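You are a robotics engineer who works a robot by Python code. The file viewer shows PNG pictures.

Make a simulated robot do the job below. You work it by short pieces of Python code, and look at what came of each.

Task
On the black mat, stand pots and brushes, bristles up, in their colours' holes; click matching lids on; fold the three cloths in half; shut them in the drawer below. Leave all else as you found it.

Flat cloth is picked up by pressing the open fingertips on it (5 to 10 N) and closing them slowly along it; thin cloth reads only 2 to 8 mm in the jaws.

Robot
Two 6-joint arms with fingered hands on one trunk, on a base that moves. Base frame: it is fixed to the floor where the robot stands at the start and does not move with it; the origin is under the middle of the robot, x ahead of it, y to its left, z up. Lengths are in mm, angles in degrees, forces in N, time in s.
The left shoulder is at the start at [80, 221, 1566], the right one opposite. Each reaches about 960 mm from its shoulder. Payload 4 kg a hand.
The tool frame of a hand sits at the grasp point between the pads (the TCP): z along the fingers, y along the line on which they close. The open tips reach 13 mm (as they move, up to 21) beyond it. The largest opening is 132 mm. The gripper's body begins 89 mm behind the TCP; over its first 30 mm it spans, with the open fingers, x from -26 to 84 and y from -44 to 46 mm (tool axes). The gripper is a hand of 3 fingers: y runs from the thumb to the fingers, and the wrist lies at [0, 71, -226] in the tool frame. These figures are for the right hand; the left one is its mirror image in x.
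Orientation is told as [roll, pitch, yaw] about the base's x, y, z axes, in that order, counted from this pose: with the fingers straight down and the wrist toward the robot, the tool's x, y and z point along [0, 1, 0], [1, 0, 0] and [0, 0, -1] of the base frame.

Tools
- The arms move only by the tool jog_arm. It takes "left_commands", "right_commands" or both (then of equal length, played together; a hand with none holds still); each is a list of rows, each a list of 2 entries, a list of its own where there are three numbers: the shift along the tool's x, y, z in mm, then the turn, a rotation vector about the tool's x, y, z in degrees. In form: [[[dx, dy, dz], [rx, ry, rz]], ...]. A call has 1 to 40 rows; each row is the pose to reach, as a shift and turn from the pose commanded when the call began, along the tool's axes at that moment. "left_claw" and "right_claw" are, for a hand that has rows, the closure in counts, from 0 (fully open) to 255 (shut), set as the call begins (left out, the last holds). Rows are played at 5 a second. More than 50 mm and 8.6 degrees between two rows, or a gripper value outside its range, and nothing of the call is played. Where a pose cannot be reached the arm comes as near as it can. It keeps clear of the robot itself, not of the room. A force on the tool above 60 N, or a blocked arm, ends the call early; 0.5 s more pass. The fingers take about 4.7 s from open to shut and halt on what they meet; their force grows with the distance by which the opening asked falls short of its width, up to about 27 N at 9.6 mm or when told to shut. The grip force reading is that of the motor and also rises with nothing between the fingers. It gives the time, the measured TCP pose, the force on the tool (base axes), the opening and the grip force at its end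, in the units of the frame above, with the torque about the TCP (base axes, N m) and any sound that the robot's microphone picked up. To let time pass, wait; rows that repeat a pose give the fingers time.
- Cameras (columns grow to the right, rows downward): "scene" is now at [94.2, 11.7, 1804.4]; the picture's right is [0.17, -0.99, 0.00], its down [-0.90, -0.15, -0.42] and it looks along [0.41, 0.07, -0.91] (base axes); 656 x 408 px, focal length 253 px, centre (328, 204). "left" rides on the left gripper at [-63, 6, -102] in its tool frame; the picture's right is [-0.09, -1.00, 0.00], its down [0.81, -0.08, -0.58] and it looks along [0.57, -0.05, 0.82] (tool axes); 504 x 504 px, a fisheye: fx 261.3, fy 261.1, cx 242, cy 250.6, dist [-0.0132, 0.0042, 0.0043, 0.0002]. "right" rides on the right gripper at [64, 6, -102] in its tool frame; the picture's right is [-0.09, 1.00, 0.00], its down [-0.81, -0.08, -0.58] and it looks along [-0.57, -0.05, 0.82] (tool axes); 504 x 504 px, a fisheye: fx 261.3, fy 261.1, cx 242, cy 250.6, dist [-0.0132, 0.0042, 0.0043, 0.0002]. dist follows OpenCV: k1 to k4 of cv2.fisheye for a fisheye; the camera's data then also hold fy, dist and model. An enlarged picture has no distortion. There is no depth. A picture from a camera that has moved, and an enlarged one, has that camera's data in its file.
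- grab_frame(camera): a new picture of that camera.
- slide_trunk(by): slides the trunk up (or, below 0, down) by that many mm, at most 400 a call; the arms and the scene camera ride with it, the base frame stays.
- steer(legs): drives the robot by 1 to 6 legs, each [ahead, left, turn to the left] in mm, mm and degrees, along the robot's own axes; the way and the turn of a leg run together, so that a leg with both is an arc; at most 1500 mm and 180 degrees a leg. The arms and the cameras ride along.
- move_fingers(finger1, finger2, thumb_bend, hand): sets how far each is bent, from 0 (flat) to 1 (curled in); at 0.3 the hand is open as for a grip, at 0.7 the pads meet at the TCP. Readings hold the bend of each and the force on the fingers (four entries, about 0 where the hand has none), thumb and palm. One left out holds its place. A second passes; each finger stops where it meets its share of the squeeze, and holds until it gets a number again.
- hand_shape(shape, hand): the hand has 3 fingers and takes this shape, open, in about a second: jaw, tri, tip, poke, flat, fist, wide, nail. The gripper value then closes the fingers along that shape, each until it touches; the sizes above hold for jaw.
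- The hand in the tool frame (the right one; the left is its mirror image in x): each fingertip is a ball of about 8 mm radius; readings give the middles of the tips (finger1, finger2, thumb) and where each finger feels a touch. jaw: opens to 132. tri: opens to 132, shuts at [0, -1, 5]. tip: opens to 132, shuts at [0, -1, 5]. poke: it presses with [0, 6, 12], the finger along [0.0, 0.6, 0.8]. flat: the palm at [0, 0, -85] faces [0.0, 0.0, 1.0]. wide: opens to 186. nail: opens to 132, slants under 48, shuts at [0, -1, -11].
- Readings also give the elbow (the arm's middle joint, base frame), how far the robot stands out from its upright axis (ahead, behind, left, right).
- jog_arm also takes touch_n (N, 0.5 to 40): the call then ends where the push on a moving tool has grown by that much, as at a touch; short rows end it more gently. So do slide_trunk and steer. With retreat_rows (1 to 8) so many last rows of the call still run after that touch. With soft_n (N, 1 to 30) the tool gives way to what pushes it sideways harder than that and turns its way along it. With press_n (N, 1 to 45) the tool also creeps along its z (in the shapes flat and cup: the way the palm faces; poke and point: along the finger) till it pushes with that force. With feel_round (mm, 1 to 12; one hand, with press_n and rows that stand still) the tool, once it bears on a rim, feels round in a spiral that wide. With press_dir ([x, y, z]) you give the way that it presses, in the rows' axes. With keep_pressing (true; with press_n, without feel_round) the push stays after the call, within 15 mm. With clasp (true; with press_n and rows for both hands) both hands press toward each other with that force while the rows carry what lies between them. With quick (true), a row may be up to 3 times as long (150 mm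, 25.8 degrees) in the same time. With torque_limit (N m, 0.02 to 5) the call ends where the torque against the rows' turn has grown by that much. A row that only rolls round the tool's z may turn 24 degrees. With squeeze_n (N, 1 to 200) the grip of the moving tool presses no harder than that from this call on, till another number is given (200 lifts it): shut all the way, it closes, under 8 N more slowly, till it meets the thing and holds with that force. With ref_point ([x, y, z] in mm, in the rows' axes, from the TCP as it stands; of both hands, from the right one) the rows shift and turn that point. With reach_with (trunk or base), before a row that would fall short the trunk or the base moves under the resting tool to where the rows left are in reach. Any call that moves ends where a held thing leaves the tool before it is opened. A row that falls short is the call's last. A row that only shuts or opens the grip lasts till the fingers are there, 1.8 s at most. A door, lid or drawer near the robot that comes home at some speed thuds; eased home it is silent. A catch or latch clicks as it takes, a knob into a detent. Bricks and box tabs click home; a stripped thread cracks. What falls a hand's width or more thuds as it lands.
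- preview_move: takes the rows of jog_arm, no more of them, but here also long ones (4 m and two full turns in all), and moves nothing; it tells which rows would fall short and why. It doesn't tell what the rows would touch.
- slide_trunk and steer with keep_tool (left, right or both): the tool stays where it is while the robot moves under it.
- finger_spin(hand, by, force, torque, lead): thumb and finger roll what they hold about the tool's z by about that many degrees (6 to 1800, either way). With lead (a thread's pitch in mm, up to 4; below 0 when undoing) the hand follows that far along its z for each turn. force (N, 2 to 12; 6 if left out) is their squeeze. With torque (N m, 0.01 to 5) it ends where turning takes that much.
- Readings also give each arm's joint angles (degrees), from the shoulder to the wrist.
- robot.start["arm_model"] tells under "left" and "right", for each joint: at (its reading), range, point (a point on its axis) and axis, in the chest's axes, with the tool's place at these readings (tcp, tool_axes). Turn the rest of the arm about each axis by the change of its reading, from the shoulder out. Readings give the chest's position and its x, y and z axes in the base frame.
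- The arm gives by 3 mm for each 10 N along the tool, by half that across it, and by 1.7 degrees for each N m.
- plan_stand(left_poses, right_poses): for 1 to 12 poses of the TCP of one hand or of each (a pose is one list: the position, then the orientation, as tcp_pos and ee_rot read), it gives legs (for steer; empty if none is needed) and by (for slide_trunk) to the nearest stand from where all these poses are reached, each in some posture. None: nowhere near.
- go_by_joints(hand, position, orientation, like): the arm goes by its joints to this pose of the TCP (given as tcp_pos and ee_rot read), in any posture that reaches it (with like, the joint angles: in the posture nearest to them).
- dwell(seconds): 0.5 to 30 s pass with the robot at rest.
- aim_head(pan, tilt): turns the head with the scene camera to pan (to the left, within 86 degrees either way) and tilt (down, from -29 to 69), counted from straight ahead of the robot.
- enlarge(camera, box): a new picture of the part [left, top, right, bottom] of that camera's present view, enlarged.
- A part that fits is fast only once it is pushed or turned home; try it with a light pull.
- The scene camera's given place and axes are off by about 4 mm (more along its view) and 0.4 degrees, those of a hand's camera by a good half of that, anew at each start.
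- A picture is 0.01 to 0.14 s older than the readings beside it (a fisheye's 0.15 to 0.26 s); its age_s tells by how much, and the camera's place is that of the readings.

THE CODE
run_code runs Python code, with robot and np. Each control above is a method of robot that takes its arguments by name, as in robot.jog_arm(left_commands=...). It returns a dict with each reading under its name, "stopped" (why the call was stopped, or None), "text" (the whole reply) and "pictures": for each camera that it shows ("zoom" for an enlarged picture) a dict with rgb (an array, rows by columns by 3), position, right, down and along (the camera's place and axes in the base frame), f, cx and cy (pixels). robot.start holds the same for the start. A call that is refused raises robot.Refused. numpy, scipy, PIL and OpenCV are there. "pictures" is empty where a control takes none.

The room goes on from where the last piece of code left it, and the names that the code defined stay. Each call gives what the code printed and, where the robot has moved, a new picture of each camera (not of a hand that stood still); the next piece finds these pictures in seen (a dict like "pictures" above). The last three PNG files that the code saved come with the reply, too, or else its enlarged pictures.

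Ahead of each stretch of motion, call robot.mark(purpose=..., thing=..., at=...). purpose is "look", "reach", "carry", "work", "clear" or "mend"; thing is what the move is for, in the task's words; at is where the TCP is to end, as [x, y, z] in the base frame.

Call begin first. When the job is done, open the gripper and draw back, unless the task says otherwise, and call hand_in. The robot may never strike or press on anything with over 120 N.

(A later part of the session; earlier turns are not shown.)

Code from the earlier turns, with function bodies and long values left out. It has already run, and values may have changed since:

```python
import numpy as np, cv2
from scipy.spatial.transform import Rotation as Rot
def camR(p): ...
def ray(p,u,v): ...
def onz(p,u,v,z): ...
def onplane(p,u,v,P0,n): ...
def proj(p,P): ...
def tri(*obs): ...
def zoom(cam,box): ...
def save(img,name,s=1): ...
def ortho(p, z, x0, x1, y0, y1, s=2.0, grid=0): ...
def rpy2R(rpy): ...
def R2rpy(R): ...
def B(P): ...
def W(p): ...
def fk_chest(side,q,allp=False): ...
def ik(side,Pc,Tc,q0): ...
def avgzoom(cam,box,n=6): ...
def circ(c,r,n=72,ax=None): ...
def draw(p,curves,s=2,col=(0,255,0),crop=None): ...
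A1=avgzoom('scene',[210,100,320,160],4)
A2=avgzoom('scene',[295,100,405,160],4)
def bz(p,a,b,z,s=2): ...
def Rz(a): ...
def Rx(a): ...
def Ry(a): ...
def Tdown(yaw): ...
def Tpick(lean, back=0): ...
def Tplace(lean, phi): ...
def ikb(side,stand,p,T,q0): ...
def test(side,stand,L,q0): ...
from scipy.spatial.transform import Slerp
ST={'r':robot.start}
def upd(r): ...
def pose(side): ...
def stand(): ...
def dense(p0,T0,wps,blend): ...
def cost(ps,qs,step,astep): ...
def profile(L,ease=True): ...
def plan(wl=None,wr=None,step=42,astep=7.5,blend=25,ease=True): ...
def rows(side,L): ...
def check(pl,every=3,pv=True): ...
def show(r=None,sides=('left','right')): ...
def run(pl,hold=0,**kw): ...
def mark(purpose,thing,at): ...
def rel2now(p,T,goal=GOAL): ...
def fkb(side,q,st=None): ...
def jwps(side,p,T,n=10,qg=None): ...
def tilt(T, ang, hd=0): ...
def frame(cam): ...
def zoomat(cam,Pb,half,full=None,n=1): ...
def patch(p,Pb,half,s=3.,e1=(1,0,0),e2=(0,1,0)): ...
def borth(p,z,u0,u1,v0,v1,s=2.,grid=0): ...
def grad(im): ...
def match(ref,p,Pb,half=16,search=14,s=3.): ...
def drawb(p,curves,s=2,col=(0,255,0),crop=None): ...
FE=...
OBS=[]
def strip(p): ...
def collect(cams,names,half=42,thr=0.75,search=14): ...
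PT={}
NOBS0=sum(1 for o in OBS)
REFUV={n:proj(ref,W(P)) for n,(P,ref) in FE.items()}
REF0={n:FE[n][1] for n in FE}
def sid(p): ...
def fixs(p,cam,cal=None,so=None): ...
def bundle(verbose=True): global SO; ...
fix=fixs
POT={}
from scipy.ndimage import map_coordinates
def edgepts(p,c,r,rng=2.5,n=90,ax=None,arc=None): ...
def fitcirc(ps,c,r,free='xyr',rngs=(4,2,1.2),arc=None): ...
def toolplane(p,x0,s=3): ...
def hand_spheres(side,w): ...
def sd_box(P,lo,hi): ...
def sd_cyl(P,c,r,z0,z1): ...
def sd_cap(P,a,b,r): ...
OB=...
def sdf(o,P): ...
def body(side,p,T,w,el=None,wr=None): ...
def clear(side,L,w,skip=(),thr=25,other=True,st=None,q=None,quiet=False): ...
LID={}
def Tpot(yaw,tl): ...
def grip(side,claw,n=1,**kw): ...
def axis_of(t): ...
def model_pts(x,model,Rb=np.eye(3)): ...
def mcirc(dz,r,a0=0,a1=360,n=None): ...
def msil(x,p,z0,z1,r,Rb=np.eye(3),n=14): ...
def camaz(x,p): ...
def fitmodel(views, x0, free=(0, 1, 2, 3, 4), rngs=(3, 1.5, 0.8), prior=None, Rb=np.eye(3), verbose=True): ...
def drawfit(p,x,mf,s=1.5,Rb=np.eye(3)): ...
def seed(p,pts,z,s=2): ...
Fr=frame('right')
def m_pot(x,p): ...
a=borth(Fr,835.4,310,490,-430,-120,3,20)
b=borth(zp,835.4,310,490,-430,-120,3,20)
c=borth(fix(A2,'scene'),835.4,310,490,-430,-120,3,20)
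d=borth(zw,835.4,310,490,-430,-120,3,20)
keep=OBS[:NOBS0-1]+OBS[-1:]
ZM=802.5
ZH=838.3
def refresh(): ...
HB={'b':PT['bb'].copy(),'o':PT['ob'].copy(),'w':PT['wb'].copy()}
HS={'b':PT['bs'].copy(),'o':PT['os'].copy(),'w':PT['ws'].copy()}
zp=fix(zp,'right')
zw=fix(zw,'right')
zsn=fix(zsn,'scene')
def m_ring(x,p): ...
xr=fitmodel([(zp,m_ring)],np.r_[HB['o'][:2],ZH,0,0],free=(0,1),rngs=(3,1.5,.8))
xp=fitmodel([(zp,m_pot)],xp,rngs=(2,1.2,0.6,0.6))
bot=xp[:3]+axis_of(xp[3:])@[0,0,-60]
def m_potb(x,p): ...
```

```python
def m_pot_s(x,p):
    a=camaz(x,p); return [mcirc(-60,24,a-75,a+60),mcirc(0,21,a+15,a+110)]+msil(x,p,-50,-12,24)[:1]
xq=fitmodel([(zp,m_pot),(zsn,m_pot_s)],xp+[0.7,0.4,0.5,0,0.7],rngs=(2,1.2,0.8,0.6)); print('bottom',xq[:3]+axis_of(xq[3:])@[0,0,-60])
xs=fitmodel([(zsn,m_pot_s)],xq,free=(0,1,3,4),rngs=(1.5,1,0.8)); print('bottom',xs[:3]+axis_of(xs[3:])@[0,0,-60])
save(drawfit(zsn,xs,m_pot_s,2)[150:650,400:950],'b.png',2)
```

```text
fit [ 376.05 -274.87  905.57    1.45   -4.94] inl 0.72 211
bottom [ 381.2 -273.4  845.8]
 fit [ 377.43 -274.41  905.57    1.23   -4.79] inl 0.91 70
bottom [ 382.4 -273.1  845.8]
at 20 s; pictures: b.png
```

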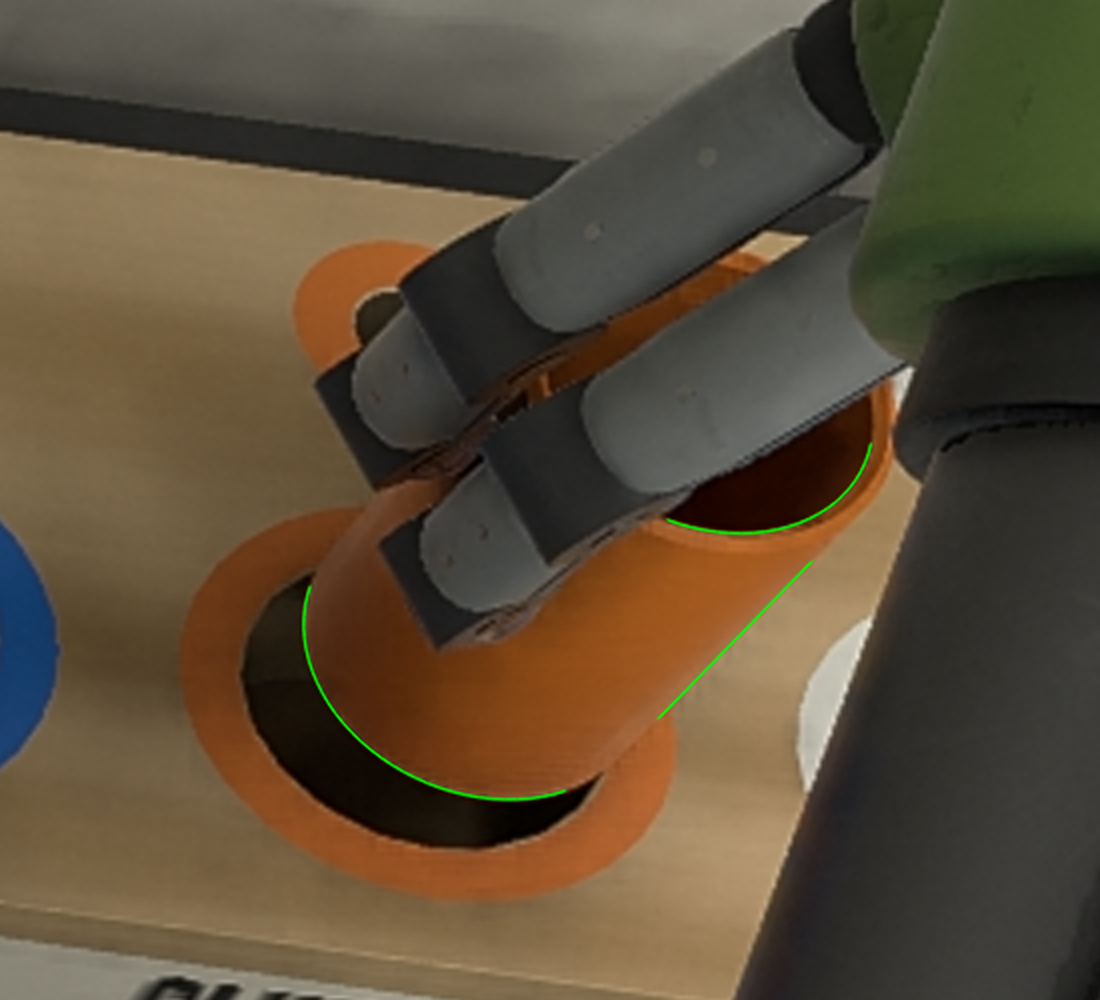

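```python
def insert_plan(bot,tiltv,target,zend,stepz=7,pre=3.0):
    p0,T0=pose('right'); Rc=axis_of(tiltv).T; L=[]
    rv=Rot.from_matrix(Rc).as_rotvec(); b1=np.array([target[0],target[1],min(bot[2],target[2]+pre)])
    n=max(2,int(np.ceil(np.degrees(np.linalg.norm(rv))/2.0)),int(np.ceil(np.linalg.norm(b1-bot)/4)))
    for i in range(1,n+1):
        t=i/n; R=Rot.from_rotvec(rv*t).as_matrix(); b=bot+(b1-bot)*[t,t,t*t]; L.append((b+R@(p0-bot),R@T0))
    p,T=L[-1]; d=b1[2]-zend; m=int(np.ceil(d/stepz))
    # slow entry, then down
    for z in [2.5,5]+list(np.linspace(5,d,m+1)[1:]): L.append((p-[0,0,z],T))
    return {'right':L}
pl=insert_plan(np.array([381.6,-273.3,845.8]),(1.35,-4.9),(379.1,-269.3,ZH),805.5)
clear('right',pl['right'],42); print(pl['right'][-1][0])
mark('carry','orange pot',pl['right'][-1][0])
r=run(pl,touch_n=5)
```

```text
right n=11 ikerr=0.0 qmin=[   9.   29.   84.  -22.  -85. -134.] qmax=[  10.   31.   90.  -20.  -80. -132.] dq=2 {'holder': (0.9, 'tip', 10)}
[ 384.1 -267.3  853.4]
t 23.3 stopped stopped in row 11 (right hand): the force on the tool changed by as much as was asked; the commanded pose now lies on the row's line, as far along as the tool got stand [-302.3   64.4    0.4 1285.5]
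 right: p=[ 383.9 -267.2  858.4] rpy=[ -9.4  -1.6 124.8] F=[ 0.  -0.8  1.6] M=[0.1  0.01 0.02] w=38.9 gf=15.5 ff=[8.8, 5.6, 0.0, 0.0, 13.6, 0.0] q=[   8.7   29.4   85.   -21.8  -81.2 -132.8]
  | right_touch: [[9.6, 24.5, 4.3], [-7.9, 20.2, 3.4], [0.7, -20.5, 3.2]]
  | right joints allow a turn about the tool's z of: [60.0, -30.0]
  | stopped in row 11 (right hand): the force on the tool changed by as much as was asked; the commanded pose now lies on the row's line, as far along as the tool got
at 23 s; pictures: scene, right
```

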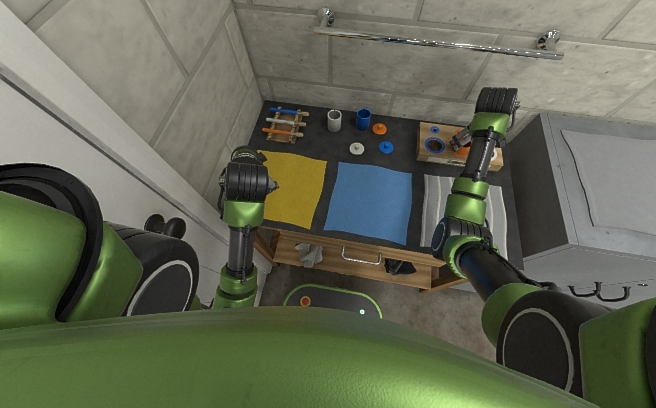

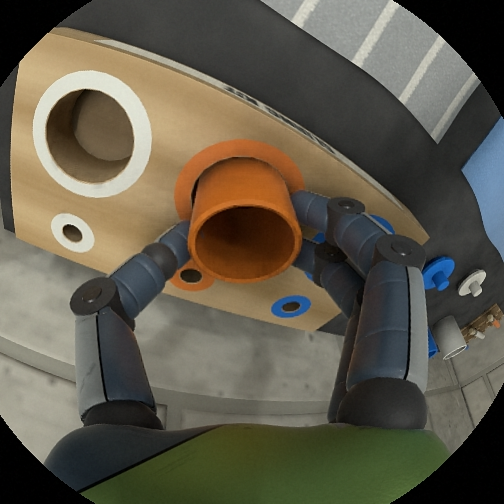

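```python
Fr=frame('right'); p1,T1=pose('right'); zp=zoomat('right',p1+[0,0,-5],90,Fr,2)
def m_rim(x,p): return [mcirc(0,21)]
xo=fitmodel([(zp,m_rim)],[378.6,-269.5,870,0,0],rngs=(1.5,1,0.6))
Fs=frame('scene'); zs1=zoomat('scene',(400,100,830),55,Fs,3); A1f=fix(A1,'scene')
for n,gs in (('w',(431.5,166.5)),('b',(454,67))):
    def mp(x,p):
        a=camaz(x,p); return [mcirc(0,21),mcirc(-60,24,a-55,a+55)]+msil(x,p,-50,-10,24)
    x=fitmodel([(zs1,mp),(A1f,mp)],[*gs,862.5,0,0],free=(0,1,2),rngs=(2,1.2,0.8)); POT[n]=x[:3].copy(); OB['pot'+n]=('cyl',POT[n].copy(),24,799,863)
OB['poto']=('cyl',HB['o'].copy(),24,810,870.5)
save(drawb(zs1,[circ(POT[n],21) for n in 'wb']+[circ(POT[n]-[0,0,60],24) for n in 'wb'],2),'a.png')
```

```text
fit [ 378.72 -269.88  870.53    0.48    0.25] inl 1.0 90
 fit [428.79 167.56 864.88   0.     0.  ] inl 0.68 230
 fit [452.67  67.1  863.92   0.     0.  ] inl 0.67 284
at 23 s; pictures: a.png
```

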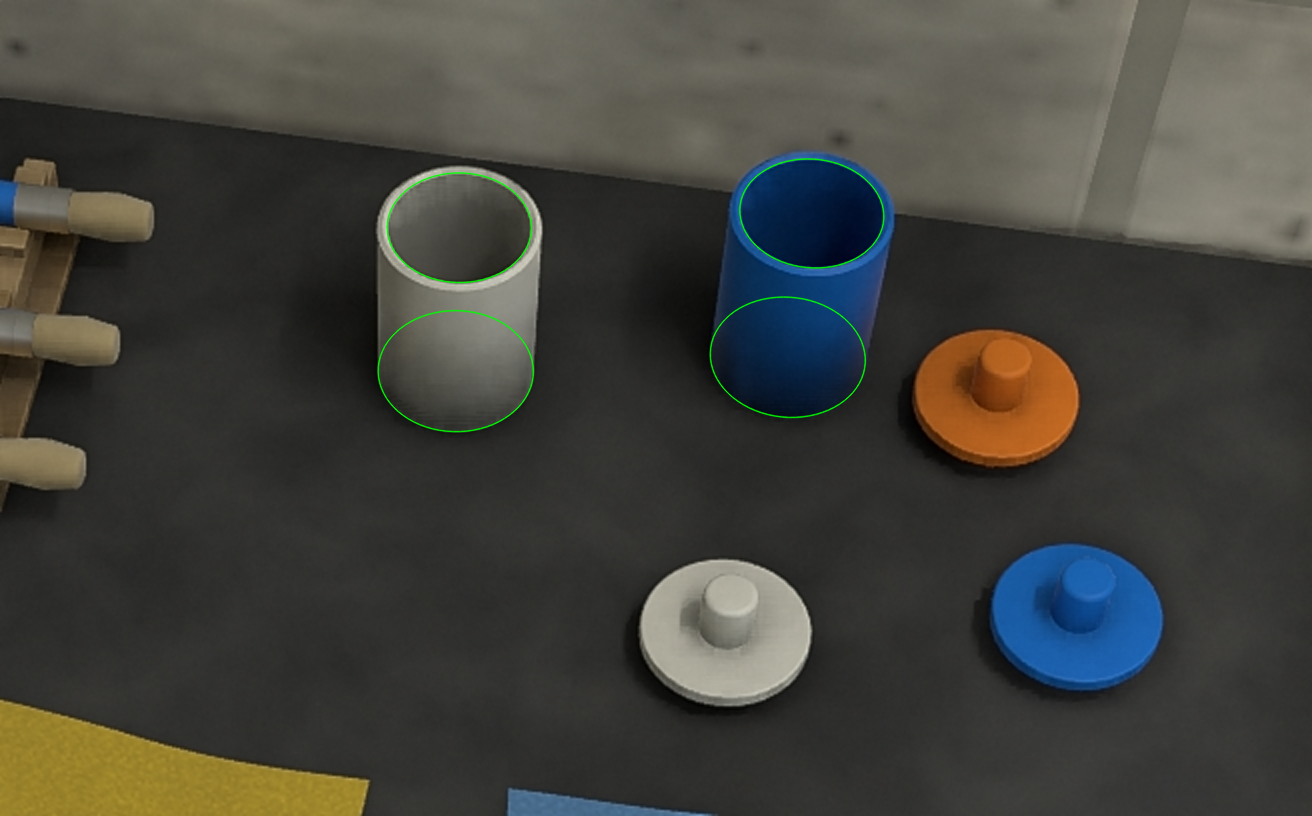

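```python
for n,gs in (('w',(431,167.5)),('b',(454,67))):
    x=fitmodel([(zs1,mp)],[*gs,862.5,0,0],free=(0,1),rngs=(2,1.2,0.8)); POT[n]=x[:3].copy(); OB['pot'+n]=('cyl',POT[n].copy(),24,799,863)
for n,(c,kt) in dict(w=((927,526),0),o=((1095,331),0),b=((1170,473),0)).items():
    LID[n]=bz(A1f,*c,ZM+12); OB['lid'+n]=('cyl',LID[n].copy(),25,799,831)
def prehold(pl,n):
    return {s:[pose(s)]*n+L for s,L in pl.items()}
TPw=Tpot(125,-11)
g=POT['w']*[1,1,0]+[0,0,853.5]-TPw[:,2]*[1,1,0]*4.7
p0,T0=pose('right')
pl=plan(wr=[(p0+[-4,0,55],T0),((385,60,915),TPw),(g+[-8,-6,52],TPw),(g,TPw)],blend=20,step=44)
clear('right',pl['right'],72)
mark('clear','orange pot',p0+[0,0,50])
L=prehold(pl,3)['right']; 
r=run({'right':L[:7]},right_claw=112) if False else None
```

```text
fit [430.76 167.77 862.5    0.     0.  ] inl 0.84 141
 fit [453.89  67.02 862.5    0.     0.  ] inl 0.87 142
 right n=14 ikerr=0.0 qmin=[ -31.   31.   31.  -40.  -96. -134.] qmax=[  9.  58.  91. -22. -79. -85.] dq=14 {'potw': (12.0, 'tip', 13), 'poto': (12.8, 'tip', 0), 'potb': (24.4, 'fing', 13)}
at 23 s; pictures: none, as the robot has not moved
```

```python
print(pose('right')[0], ST['r']['time_s'])
mark('clear','orange pot',pose('right')[0])
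r=grip('right',135)
p0,T0=pose('right')
pl=plan(wr=[(p0+[-4,0,55],T0),((385,60,915),TPw),(g+[-8,-6,52],TPw),(g,TPw)],blend=20,step=44)
mark('reach','white pot',g)
r=run(pl,hold=1,right_claw=115)
Fr=frame('right'); zp=zoomat('right',POT['w']-[0,0,15],90,Fr,2)
x=fitmodel([(zp,m_pot)],np.r_[POT['w'],0,0],free=(0,1,2),rngs=(2,1.2,0.6)); save(drawfit(zp,x,m_pot,1.5),'a.png')
```

```text
[ 383.9 -267.2  858.4] 23.3
t 24.4 stopped None stand [-302.1   64.3    0.4 1285.5]
 right: p=[ 383.8 -267.4  857.9] rpy=[ -9.4  -1.7 124.8] F=[-0.3 -0.3  0. ] M=[ 0.06 -0.04  0.01] w=61.4 gf=0.0 ff=[0.0, 0.0, 0.0, 0.1, 0.0, 0.0] q=[   8.8   29.4   85.   -21.7  -81.2 -132.8]
  | right joints allow a turn about the tool's z of: [60.0, -30.0]
[[12.3, 39.8, 4.3], [-12.2, 38.4, 5.3], [0.1, -39.3, 4.2]]
t 28.5 stopped None stand [-301.8   65.8    0.4 1285.5]
 right: p=[430.2 167.1 852.4] rpy=[-10.9  -0.1 125. ] F=[-0.3  0.3  0.9] M=[-0.04 -0.    0.  ] w=71.9 gf=0.1 ff=[0.0, 0.1, 0.0, 0.0, 0.0, 0.0] q=[-31.3  56.8  33.6 -40.  -79.7 -85.7]
  | right joints allow a turn about the tool's z of: [10.0, -70.0]
 fit [430.28 165.13 865.3    0.     0.  ] inl 0.72 102
at 28 s; pictures: scene, right, a.png
```

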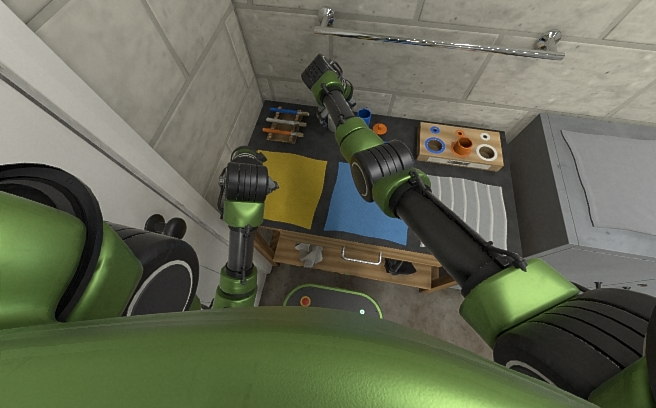

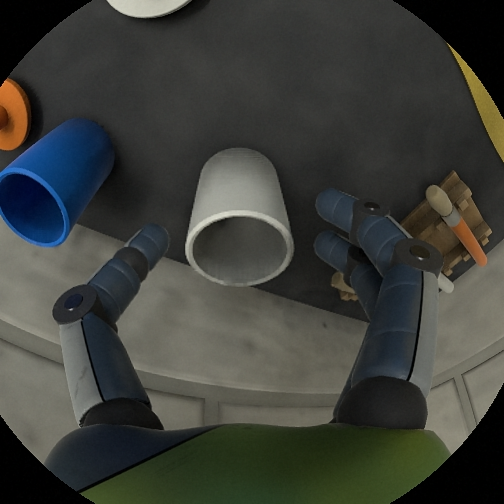

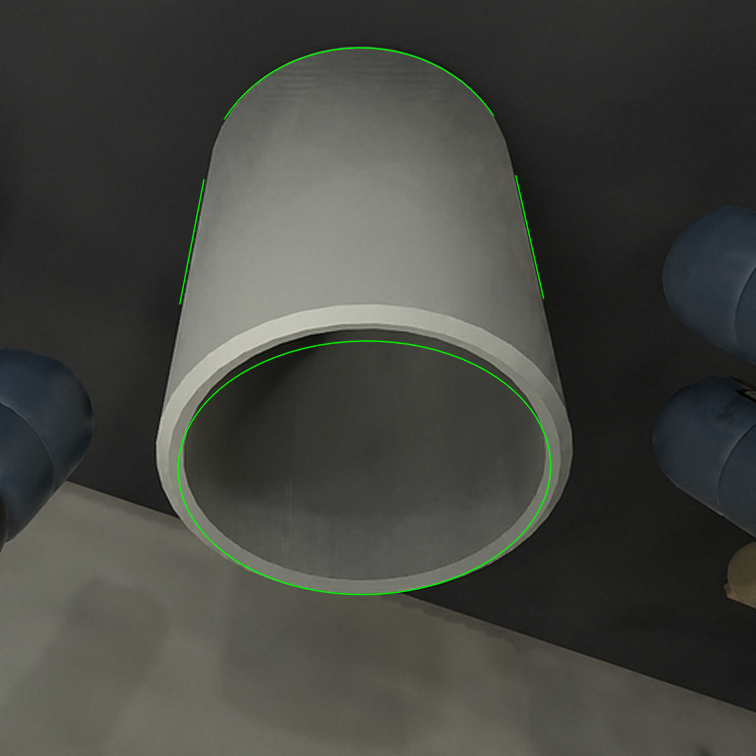

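```python
def score(views,x,Rb=np.eye(3)):
    tot=[]
    for p,mf in views:
        img=cv2.GaussianBlur(p['rgb'].astype(np.float32),(0,0),0.8)
        for P,N in model_pts(x,mf(x,p),Rb):
            uv=proj(p,W(P))-.5; tg=np.gradient(uv,axis=0); nn=np.stack([tg[:,1],-tg[:,0]],1); nn/=np.linalg.norm(nn,axis=1)[:,None]+1e-9
            sm=lambda q: np.stack([map_coordinates(img[...,ch],[q[:,1],q[:,0]],order=1,mode='nearest') for ch in range(3)],1)
            tot.append(np.sqrt(np.linalg.norm(sm(uv+1.2*nn)-sm(uv-1.2*nn),axis=1)))
    return float(np.concatenate(tot).mean())
def multifit(views,x0,free,sig,n=14,rngs=(1.6,1,0.6),Rb=np.eye(3),prior=None):
    rng=np.random.default_rng(0); out=[]
    for i in range(n):
        x=np.array(x0,float); 
        if i: x[list(free)]+=rng.normal(size=len(free))*np.array(sig)[list(free)]
        try: x=fitmodel(views,x,free,rngs,Rb=Rb,verbose=False,prior=prior); out.append((score(views,x,Rb),x))
        except Exception as e: pass
    out.sort(key=lambda a:-a[0])
    for s,x in out[:3]: print('  score',round(s,2),np.array2string(x,precision=2))
    return out[0][1]
x=multifit([(zp,m_pot)],np.r_[POT['w'],0,0],(0,1,2),[1.5,1.5,1,1,1]); save(drawfit(zp,x,m_pot,1.5),'a.png')
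p0,T0=pose('right'); print('offset in tool',T0.T@(np.r_[x[:2],p0[2]-4.6]-p0))
```

```text
score 8.86 [431.27 165.79 862.07   0.     0.  ]
  score 8.86 [431.27 165.79 862.07   0.     0.  ]
  score 8.86 [431.27 165.79 862.07   0.     0.  ]
offset in tool [ 0.8 -1.7  4.5]
at 28 s; pictures: a.png
```

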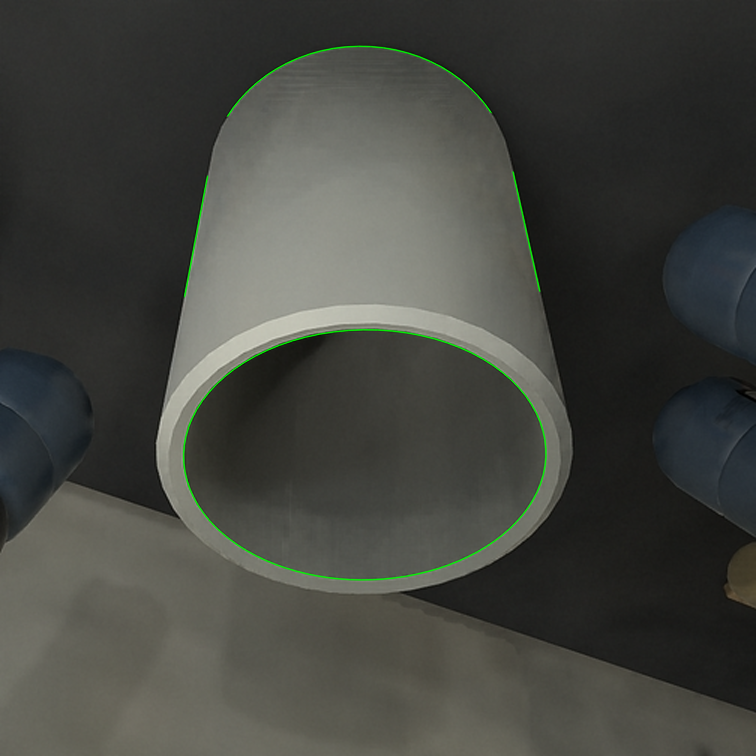

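```python
def held_clear(L,off,r,h,skip=()):
    # held upright cylinder: bottom centre = p + T@off
    best={}
    for i,(p,T) in enumerate(L):
        b=p+T@off; P=np.vstack([circ(b+[0,0,z],r,16) for z in np.linspace(0,h,4)])
        for n,o in OB.items():
            if n in skip: continue
            d=sdf(o,P).min()
            if n not in best or d<best[n][0]: best[n]=(round(float(d),1),i)
    print(' held',{n:b for n,b in best.items() if b[0]<22})
def fine(pl,side='right',k=4):
    L=[pose(side)]+pl[side]; out=[]
    for (a,Ta),(b,Tb) in zip(L[:-1],L[1:]):
        s=Slerp([0,1],Rot.from_matrix([Ta,Tb]))
        for t in np.arange(1,k+1)/k: out.append((a+(b-a)*t,s(t).as_matrix()))
    return out
mark('reach','white pot',pose('right')[0])
r=grip('right',255,squeeze_n=12)
p0,T0=pose('right'); off=T0.T@(np.array([431,167,802.3])-p0)
hov=np.r_[HB['w'][:2],ZH+7]-T0@off
pl=plan(wr=[(p0+[-22,-8,50],T0),((372,40,925),T0),((375,-230,942),T0),(hov+[0,4,46],T0),(hov,T0)],blend=18,step=44)
clear('right',pl['right'],45,skip=['potw']); held_clear(fine(pl),off,24,60,skip=['potw','mat'])
```

```text
t 30.4 stopped None stand [-301.7   65.9    0.4 1285.5]
 right: p=[430.3 166.9 852.2] rpy=[-10.8  -0.1 125. ] F=[ 0.  -0.3  0.2] M=[0.04 0.01 0.01] w=41.2 gf=12.2 ff=[5.4, 5.4, 0.0, 0.1, 10.7, 0.1] q=[-31.3  56.8  33.6 -40.  -79.7 -85.7]
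  | right_touch: [[10.4, 23.1, 4.6], [-9.5, 24.0, 4.5], [-1.3, -22.6, 3.8]]
  | right joints allow a turn about the tool's z of: [10.0, -70.0]
[[12.1, 27.6, 5.2], [-11.8, 28.9, 4.9], [-0.2, -27.9, 4.6]]
 right n=16 ikerr=0.0 qmin=[ -31.   31.   42.  -39.  -99. -142.] qmax=[ 18.  54.  96. -16. -80. -89.] dq=15 {}
 held {'holder': (6.8, 63), 'poto': (20.5, 53)}
at 30 s; pictures: scene, right
```

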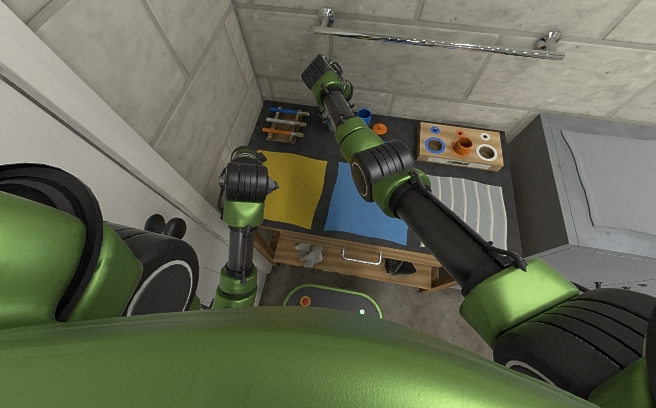

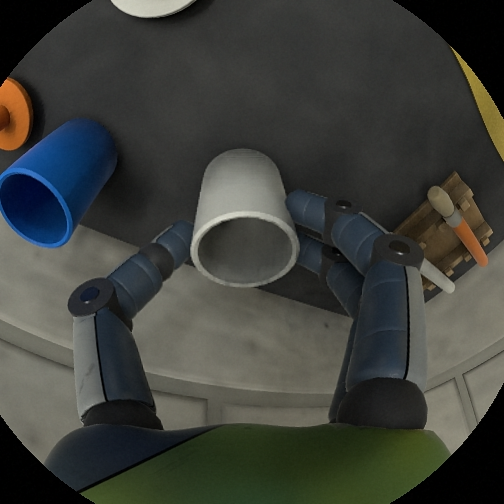

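```python
Fr=frame('right'); zb=zoomat('right',POT['b']-[0,0,25],75,Fr,2)
xb=multifit([(zb,m_pot)],np.r_[POT['b'],0,0],(0,1,2),[1.5,1.5,1,1,1],n=8)
mark('carry','white pot',hov)
r=run(pl,hold=2)
def look_pot(n):
    Fr=frame('right'); p1,T1=pose('right'); zp=zoomat('right',p1+[0,0,-25],100,Fr,2)
    x0=np.r_[p1+T1@off+[0,0,60],0,0]
    xp=multifit([(zp,m_pot)],x0,(0,1,2,3,4),[1.5,1.5,1,1.5,1.5])
    xr=multifit([(zp,m_ring)],np.r_[HB[n][:2],ZH,0,0],(0,1),[2,2,1,1,1],n=6,rngs=(2.5,1.5,.8))
    bot=xp[:3]+axis_of(xp[3:])@[0,0,-60]; print('bottom',bot,'ring',xr[:3],'known',HB[n])
    save(drawb(zp,[P for P,N in model_pts(xp,m_pot(xp,zp))]+[circ(xr[:3],34)],1.5),'a.png')
    return xp,xr,bot
xp,xr,bot=look_pot('w')
```

```text
score 7.55 [453.89  66.54 862.04   0.     0.  ]
  score 7.55 [453.89  66.55 862.04   0.     0.  ]
  score 7.55 [453.89  66.55 862.04   0.     0.  ]
t 34.9 stopped None stand [-302.1   64.     0.4 1285.5]
 right: p=[ 378.  -354.2  896. ] rpy=[-10.9  -0.1 125. ] F=[ 0.1 -0.2 -0.2] M=[0.04 0.02 0.01] w=40.6 gf=11.7 ff=[5.7, 5.5, 0.1, 0.0, 11.0, 0.0] q=[  17.8   32.    86.7  -16.3  -80.6 -141.4]
  | right_touch: [[9.8, 23.3, 6.7], [-8.9, 23.7, 4.7], [-1.2, -22.1, 4.0]]
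  | right joints allow a turn about the tool's z of: [70.0, -30.0]
  score 8.59 [ 377.9  -353.27  906.16   -0.37   -1.04]
  score 8.58 [ 377.9  -353.27  906.16   -0.38   -1.04]
  score 8.58 [ 377.9  -353.27  906.16   -0.38   -1.04]
  score 8.03 [ 378.14 -355.35  838.3     0.      0.  ]
  score 8.03 [ 378.14 -355.35  838.3     0.      0.  ]
  score 8.03 [ 378.14 -355.35  838.3     0.      0.  ]
bottom [ 379.  -353.7  846.2] ring [ 378.1 -355.3  838.3] known [ 378.7 -354.1  838.4]
at 35 s; pictures: scene, right, a.png
```

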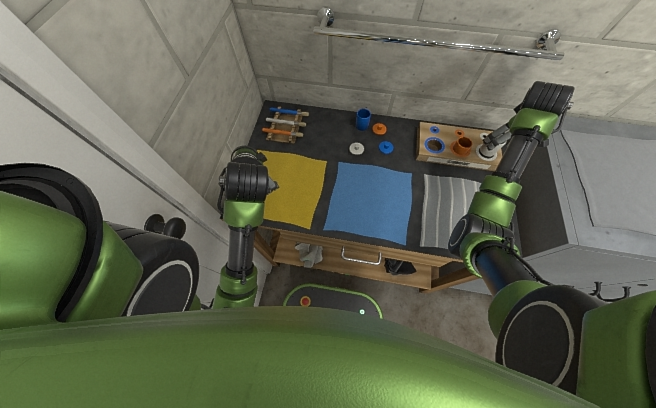

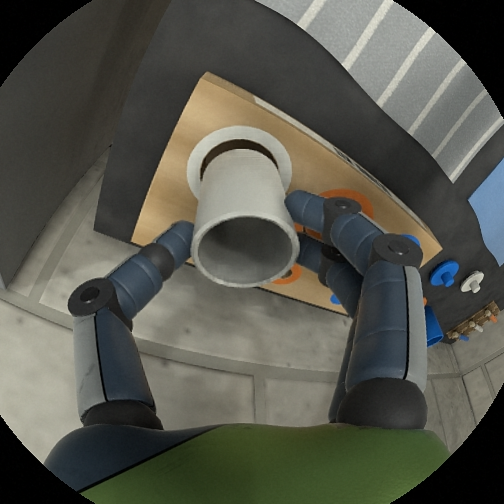

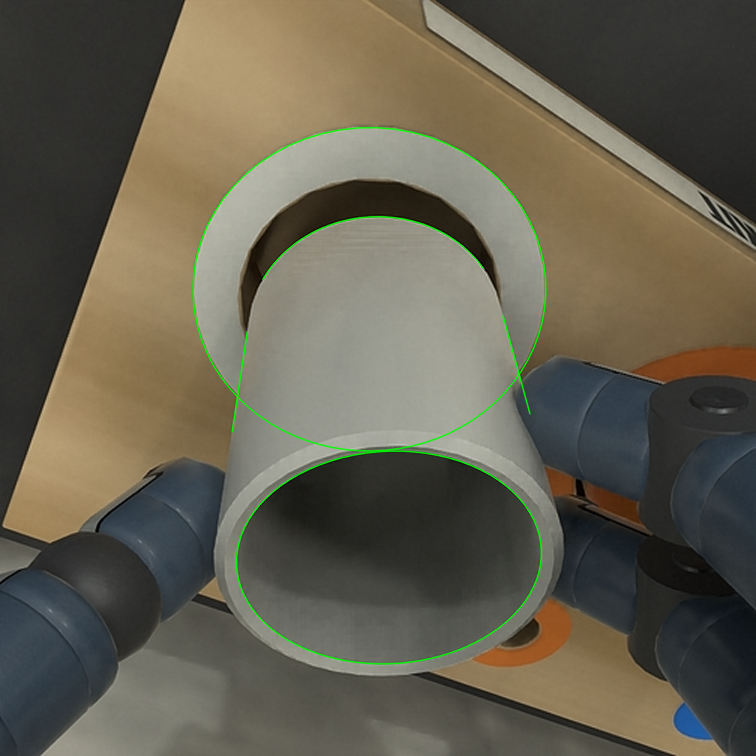

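```python
pl=insert_plan(bot,xp[3:],(378.3,-354.9,ZH),807.5)
mark('carry','white pot',pl['right'][-1][0])
r=run(pl,touch_n=5)
Fr=frame('right'); p1,T1=pose('right'); zp=zoomat('right',p1+[0,0,-5],90,Fr,2)
xo=multifit([(zp,m_rim)],[378.3,-354.9,870.5,0,0],(0,1,2,3,4),[1,1,1,.5,.5],n=6)
```

```text
t 37.4 stopped None stand [-302.9   64.6    0.4 1285.6]
 right: p=[ 378.9 -355.2  859.4] rpy=[-10.1  -0.8 125. ] F=[-0.2 -0.2  3.8] M=[-0.03  0.04  0.  ] w=41.9 gf=11.8 ff=[6.6, 6.1, 0.1, 0.0, 12.0, 0.1] q=[  17.8   31.    82.1  -16.6  -76.3 -140.1]
  | right_touch: [[9.4, 22.7, 4.8], [-9.5, 22.6, 3.5], [-0.8, -22.5, 4.2]]
  | right joints allow a turn about the tool's z of: [80.0, -30.0]
  score 8.32 [ 379.18 -354.74  870.15    0.64    0.02]
  score 8.32 [ 379.19 -354.73  870.14    0.63   -0.01]
  score 8.32 [ 379.19 -354.73  870.14    0.63   -0.  ]
at 37 s; pictures: scene, right, 248_zoom.png, 249_zoom.png
```

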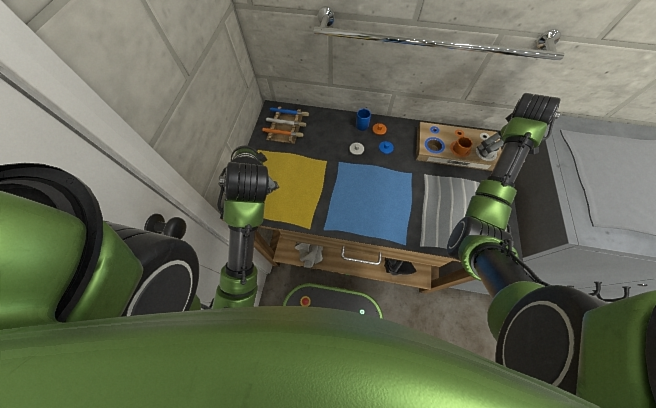

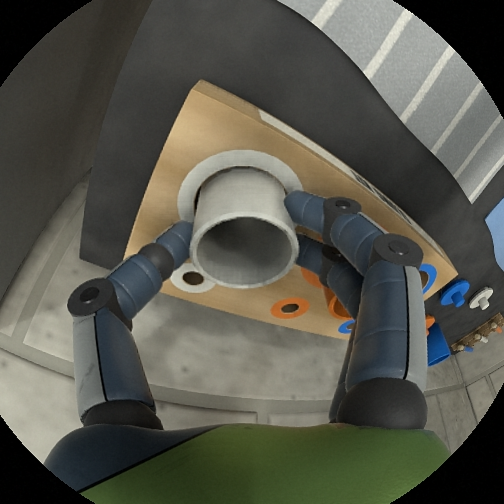

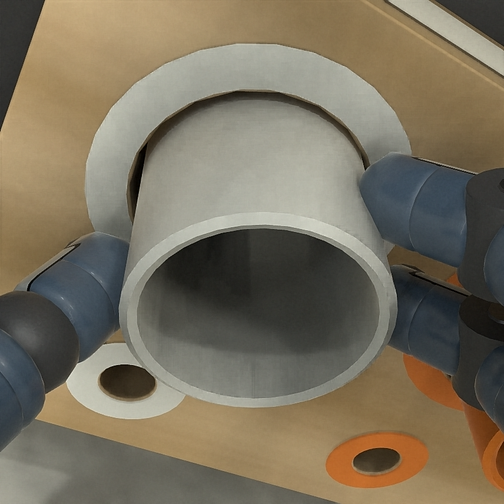

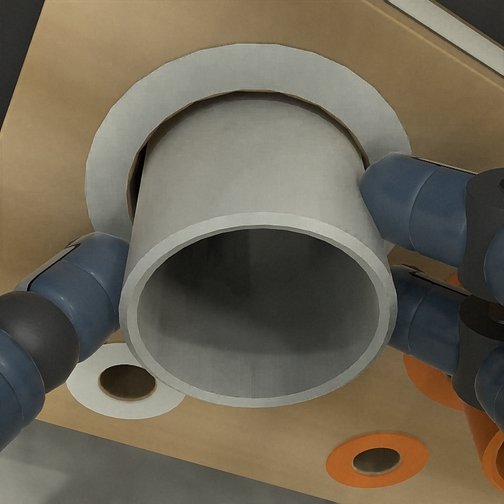

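```python
zo=zoomat('right',HS['o'],42,Fr,2); print('os',fitcirc([zo],HS['o']*[1,1,0]+[0,0,ZH],16.3,'xyr',(2.5,1.2,.8)), HS['o'])
POT['b']=np.array([453.9,66.6,862.2]); OB['potw']=('cyl',HB['w'].copy(),24,810,870.5)
mark('clear','white pot',pose('right')[0])
r=grip('right',135)
TPb=Tpot(123,-14)
g=POT['b']*[1,1,0]+[0,0,854]-TPb[:,2]*[1,1,0]*4.7
p0,T0=pose('right')
pl=plan(wr=[(p0+[-4,0,58],T0),((400,-60,912),TPb),(g+[-14,-8,50],TPb),(g+[-2,-1,14],TPb),(g,TPb)],blend=18,step=44)
clear('right',fine(pl,k=2),70)
```

```text
os (array([ 444. , -272. ,  838.3]), np.float64(16.217027753605116), 0.9666666666666667, 90) [ 445.8 -269.4  838.2]
t 38.6 stopped None stand [-302.2   64.     0.4 1285.5]
 right: p=[ 378.7 -355.   857.5] rpy=[-10.1  -1.  125. ] F=[ 0.2 -0.1  0.7] M=[0.01 0.07 0.01] w=61.4 gf=0.0 ff=[0.0, 0.0, 0.0, 0.0, 0.0, 0.0] q=[  17.8   30.9   82.1  -16.6  -76.3 -140.1]
  | right joints allow a turn about the tool's z of: [80.0, -30.0]
[[12.1, 37.7, 4.6], [-12.6, 39.3, 4.7], [0.2, -40.0, 4.1]]
 right n=28 ikerr=0.0 qmin=[ -23.   31.   52.  -38.  -92. -141.] qmax=[ 18.  47.  92. -17. -78. -94.] dq=5 {'potw': (11.2, 'tip', 1), 'potb': (11.3, 'tip', 26), 'poto': (13.5, 'tip', 0), 'holder': (15.9, 'tip', 0), 'lido': (20.0, 'tip', 27)}
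at 39 s; pictures: scene, right, 251_zoom.png, 252_zoom.png
```

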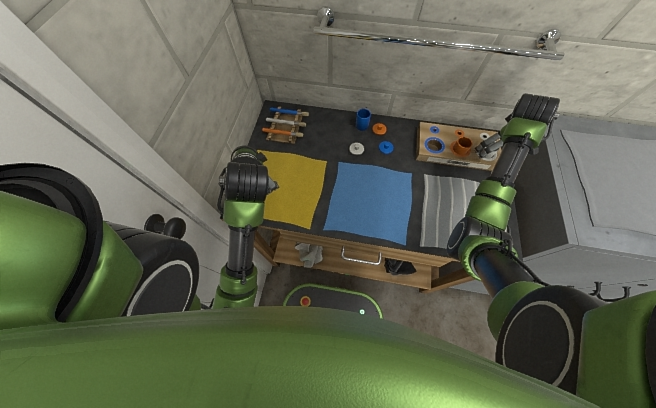

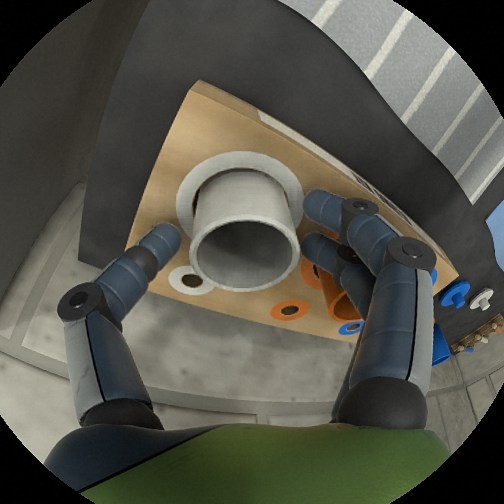

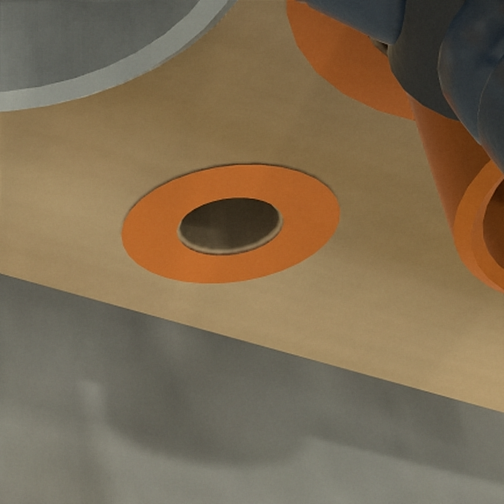

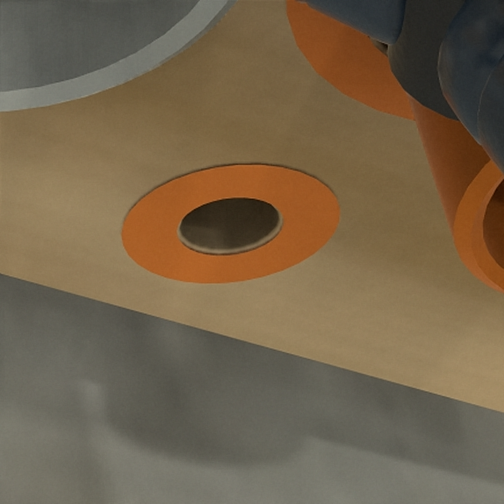

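```python
Fr=frame('right'); zo=zoomat('right',HS['o'],42,Fr,2); c_=fitcirc([zo],HS['o']*[1,1,0]+[0,0,ZH],16.3,'xyr',(2.5,1.2,.8)); print('os',c_)
if c_[2]>0.9: OBS.append(('os',strip(zo),proj(zo,W(c_[0]))))
mark('reach','blue pot',g)
r=run(pl,right_claw=118)
r=grip('right',255,squeeze_n=12)
p0,T0=pose('right'); off=T0.T@(np.array([453.9,66.6,802.3])-p0)
hov=np.r_[HB['b'][:2],ZH+7]-T0@off
pl=plan(wr=[(p0+[-3,0,16],T0),(p0+[-26,-14,52],T0),(hov+[4,40,14],T0),(hov,T0)],blend=16,step=42)
clear('right',fine(pl,k=2),45,skip=['potb']); held_clear(fine(pl),off,24,60,skip=['potb','mat'])
save(np.zeros((8,8,3)),'a.png')
```

```text
os (array([ 444. , -272. ,  838.3]), np.float64(16.236670383681503), 0.9887640449438202, 89)
t 42.7 stopped None stand [-301.9   65.5    0.4 1285.5]
 right: p=[452.3  65.6 854.5] rpy=[-13.9   0.2 123.2] F=[ 0.3 -0.3  0.4] M=[ 0.04  0.08 -0.01] w=70.3 gf=0.0 ff=[0.0, 0.0, 0.1, 0.0, 0.1, 0.0] q=[-22.7  46.1  53.9 -37.7 -80.6 -95.2]
  | right joints allow a turn about the tool's z of: [40.0, -60.0]
t 44.8 stopped None stand [-301.8   65.4    0.4 1285.5]
 right: p=[451.7  65.5 854.3] rpy=[-13.9   0.2 123.2] F=[ 0.3 -0.4  0.4] M=[0.05 0.07 0.01] w=41.2 gf=12.2 ff=[5.3, 5.6, 0.0, 0.1, 10.8, 0.0] q=[-22.8  46.   54.1 -37.7 -80.6 -95.2]
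  | right_touch: [[10.4, 22.2, 5.0], [-9.7, 23.9, 4.8], [-1.3, -22.0, 4.1]]
  | right joints allow a turn about the tool's z of: [40.0, -60.0]
[[11.6, 27.3, 5.5], [-12.3, 28.5, 5.8], [0.2, -29.2, 4.0]]
 right n=18 ikerr=0.0 qmin=[ -23.   27.   56.  -38.  -91. -125.] qmax=[  0.  46.  94. -26. -82. -96.] dq=6 {}
 held {'holder': (6.8, 35), 'lido': (7.9, 5)}
at 45 s; pictures: scene, right, a.png
```

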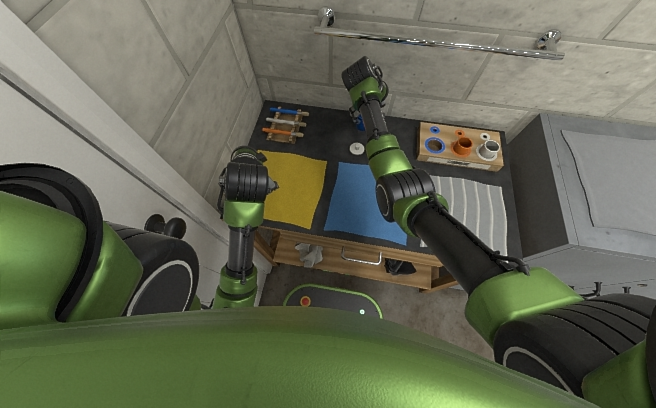

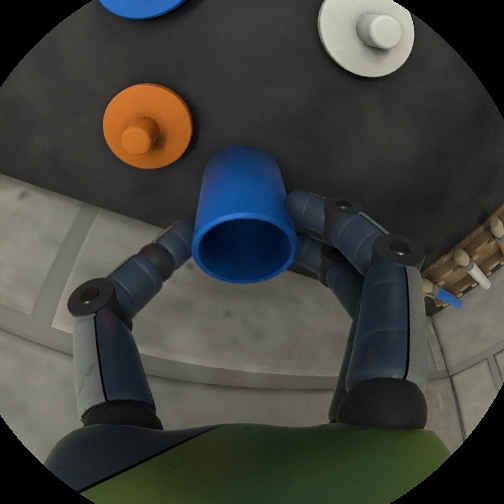

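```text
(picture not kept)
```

```python
Fr=frame('right'); LV={'o':[zoomat('right',LID['o'],60,Fr,2)],'w':[zoomat('right',LID['w'],60,Fr,2)]}
pl=plan(wr=[(p0+[-3,1,16],T0),(p0+[-30,0,54],T0),(hov+[6,60,16],T0),(hov,T0)],blend=16,step=42)
clear('right',fine(pl,k=2),45,skip=['potb']); held_clear(fine(pl),off,24,60,skip=['potb','mat'])
mark('carry','blue pot',hov)
r=run(pl,hold=2)
xp,xr,bot=look_pot('b')
```

```text
right n=18 ikerr=0.0 qmin=[ -23.   27.   56.  -38.  -92. -125.] qmax=[  0.  46.  94. -26. -82. -96.] dq=6 {}
 held {'holder': (6.8, 35), 'lido': (13.7, 4)}
t 47.7 stopped None stand [-302.2   64.5    0.4 1285.5]
 right: p=[ 376.5 -186.3  896. ] rpy=[-14.    0.2 123.2] F=[ 0.5 -0.2 -0.6] M=[0.03 0.08 0.  ] w=41.2 gf=12.1 ff=[5.1, 6.0, 0.1, 0.0, 11.1, 0.0] q=[   0.4   26.7   95.1  -26.   -87.6 -125.1]
  | right_touch: [[10.0, 21.5, 5.1], [-9.7, 23.5, 4.6], [-0.5, -21.5, 4.3]]
  | right joints allow a turn about the tool's z of: [50.0, -40.0]
  score 7.18 [ 377.33 -185.33  904.17    0.57   -0.95]
  score 7.17 [ 377.33 -185.33  904.17    0.57   -0.95]
  score 7.17 [ 377.33 -185.33  904.17    0.57   -0.95]
  score 8.21 [ 378.56 -185.4   838.3     0.      0.  ]
  score 8.21 [ 378.55 -185.4   838.3     0.      0.  ]
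  score 8.21 [ 378.56 -185.4   838.3     0.      0.  ]
bottom [ 378.3 -184.7  844.2] ring [ 378.6 -185.4  838.3] known [ 379.2 -184.7  838.3]
at 48 s; pictures: scene, right, a.png
```

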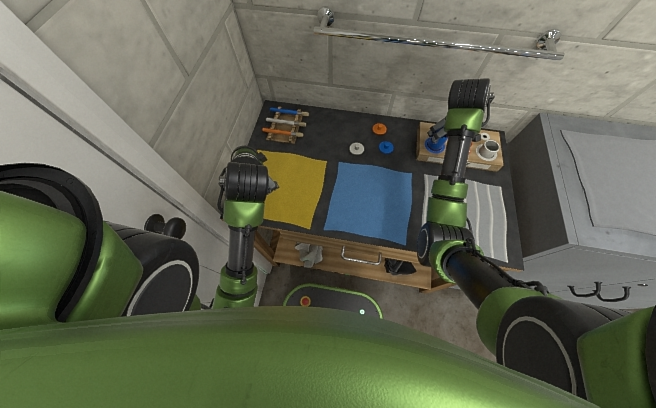

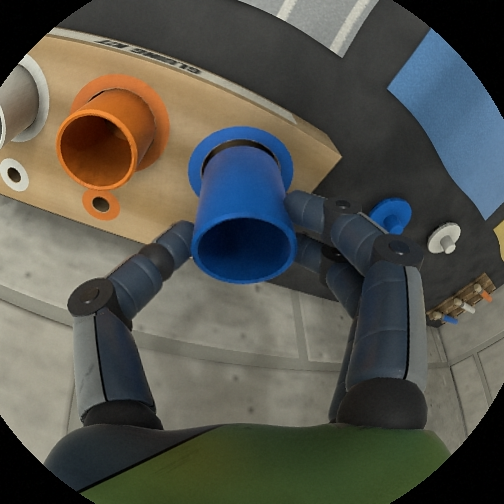

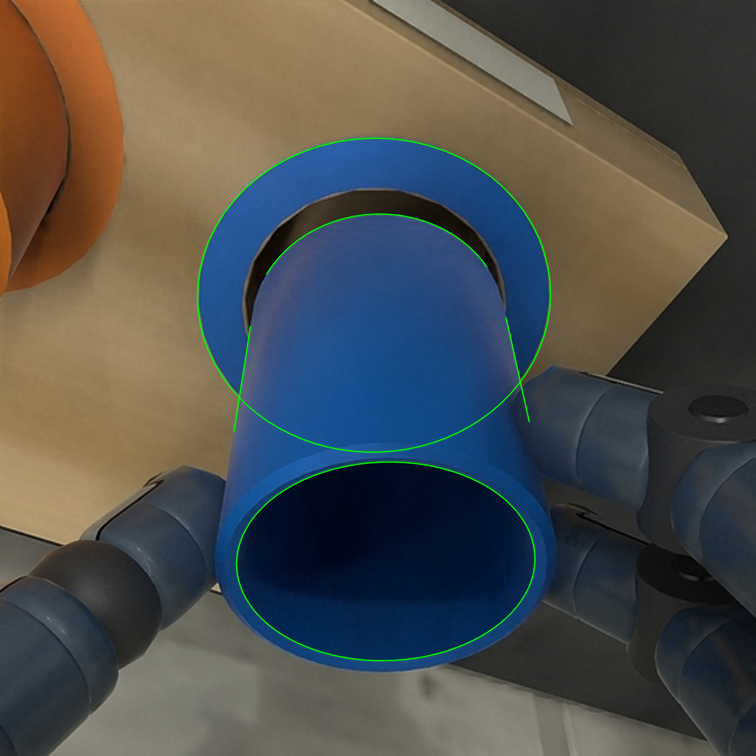

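```python
Fr=frame('right')
for n in 'ow':
    zo=zoomat('right',HS[n],36,Fr,2); c_=fitcirc([zo],HS[n]*[1,1,0]+[0,0,ZH],16.3,'xyr',(2.5,1.2,.8)); print(n,c_)
    if c_[2]>0.8: OBS.append((n+'s',strip(zo),proj(zo,W(c_[0]))))
pl=insert_plan(bot,xp[3:],(378.6,-185.3,ZH),808.3)
mark('carry','blue pot',pl['right'][-1][0])
r=run(pl,touch_n=5)
Fr=frame('right'); p1,T1=pose('right'); zp=zoomat('right',p1+[0,0,-5],90,Fr,2)
xo=multifit([(zp,m_rim)],[378.6,-185.3,870.5,0,0],(0,1,2,3,4),[1,1,1,.5,.5],n=6)
if abs(xo[2]-870.3)<2:
    mark('clear','blue pot',p1); r=grip('right',135)
OB['potb']=('cyl',HB['b'].copy(),24,810,870.5)
Fs=frame('scene'); zbr=zoomat('scene',(395,340,830),55,Fs,4); save(zbr,'a.png',2)
Fl=frame('left'); zbl=zoomat('left',(380,345,830),70,Fl,3); save(zbl,'b.png',2)
```

```text
o (array([ 444.8, -269.7,  838.3]), np.float64(16.17663301332581), 1.0, 78)
w (array([ 444.7, -353.7,  838.3]), np.float64(16.152513233025886), 1.0, 90)
t 50.2 stopped None stand [-302.7   64.7    0.4 1285.6]
 right: p=[ 377.6 -185.3  861.6] rpy=[-13.2   0.4 123.2] F=[ 0.3 -0.2  3.8] M=[0.02 0.05 0.  ] w=41.6 gf=11.8 ff=[5.4, 6.4, 0.1, 0.0, 11.7, 0.0] q=[   0.    25.2   91.4  -26.9  -83.4 -123. ]
  | right_touch: [[9.6, 21.9, 5.1], [-9.5, 23.6, 3.8], [-0.6, -23.0, 3.9]]
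  | right joints allow a turn about the tool's z of: [50.0, -40.0]
  score 6.74 [ 378.88 -184.28  869.99    0.04   -0.32]
  score 6.74 [ 378.86 -184.29  870.01    0.03   -0.31]
  score 6.74 [ 378.86 -184.29  870.      0.04   -0.31]
t 51.4 stopped None stand [-302.3   64.6    0.4 1285.5]
 right: p=[ 377.7 -185.4  859.9] rpy=[-13.1   0.3 123.2] F=[-0.3  0.5  0.3] M=[-0.08 -0.02 -0.02] w=60.7 gf=0.0 ff=[0.1, 0.0, 0.1, 0.1, 0.1, 0.1] q=[   0.    25.1   91.3  -26.9  -83.3 -123. ]
  | right joints allow a turn about the tool's z of: [50.0, -40.0]
[[12.2, 37.8, 5.2], [-11.7, 38.4, 4.3], [-0.5, -38.1, 4.2]]
at 51 s; pictures: scene, right, a.png, b.png
```

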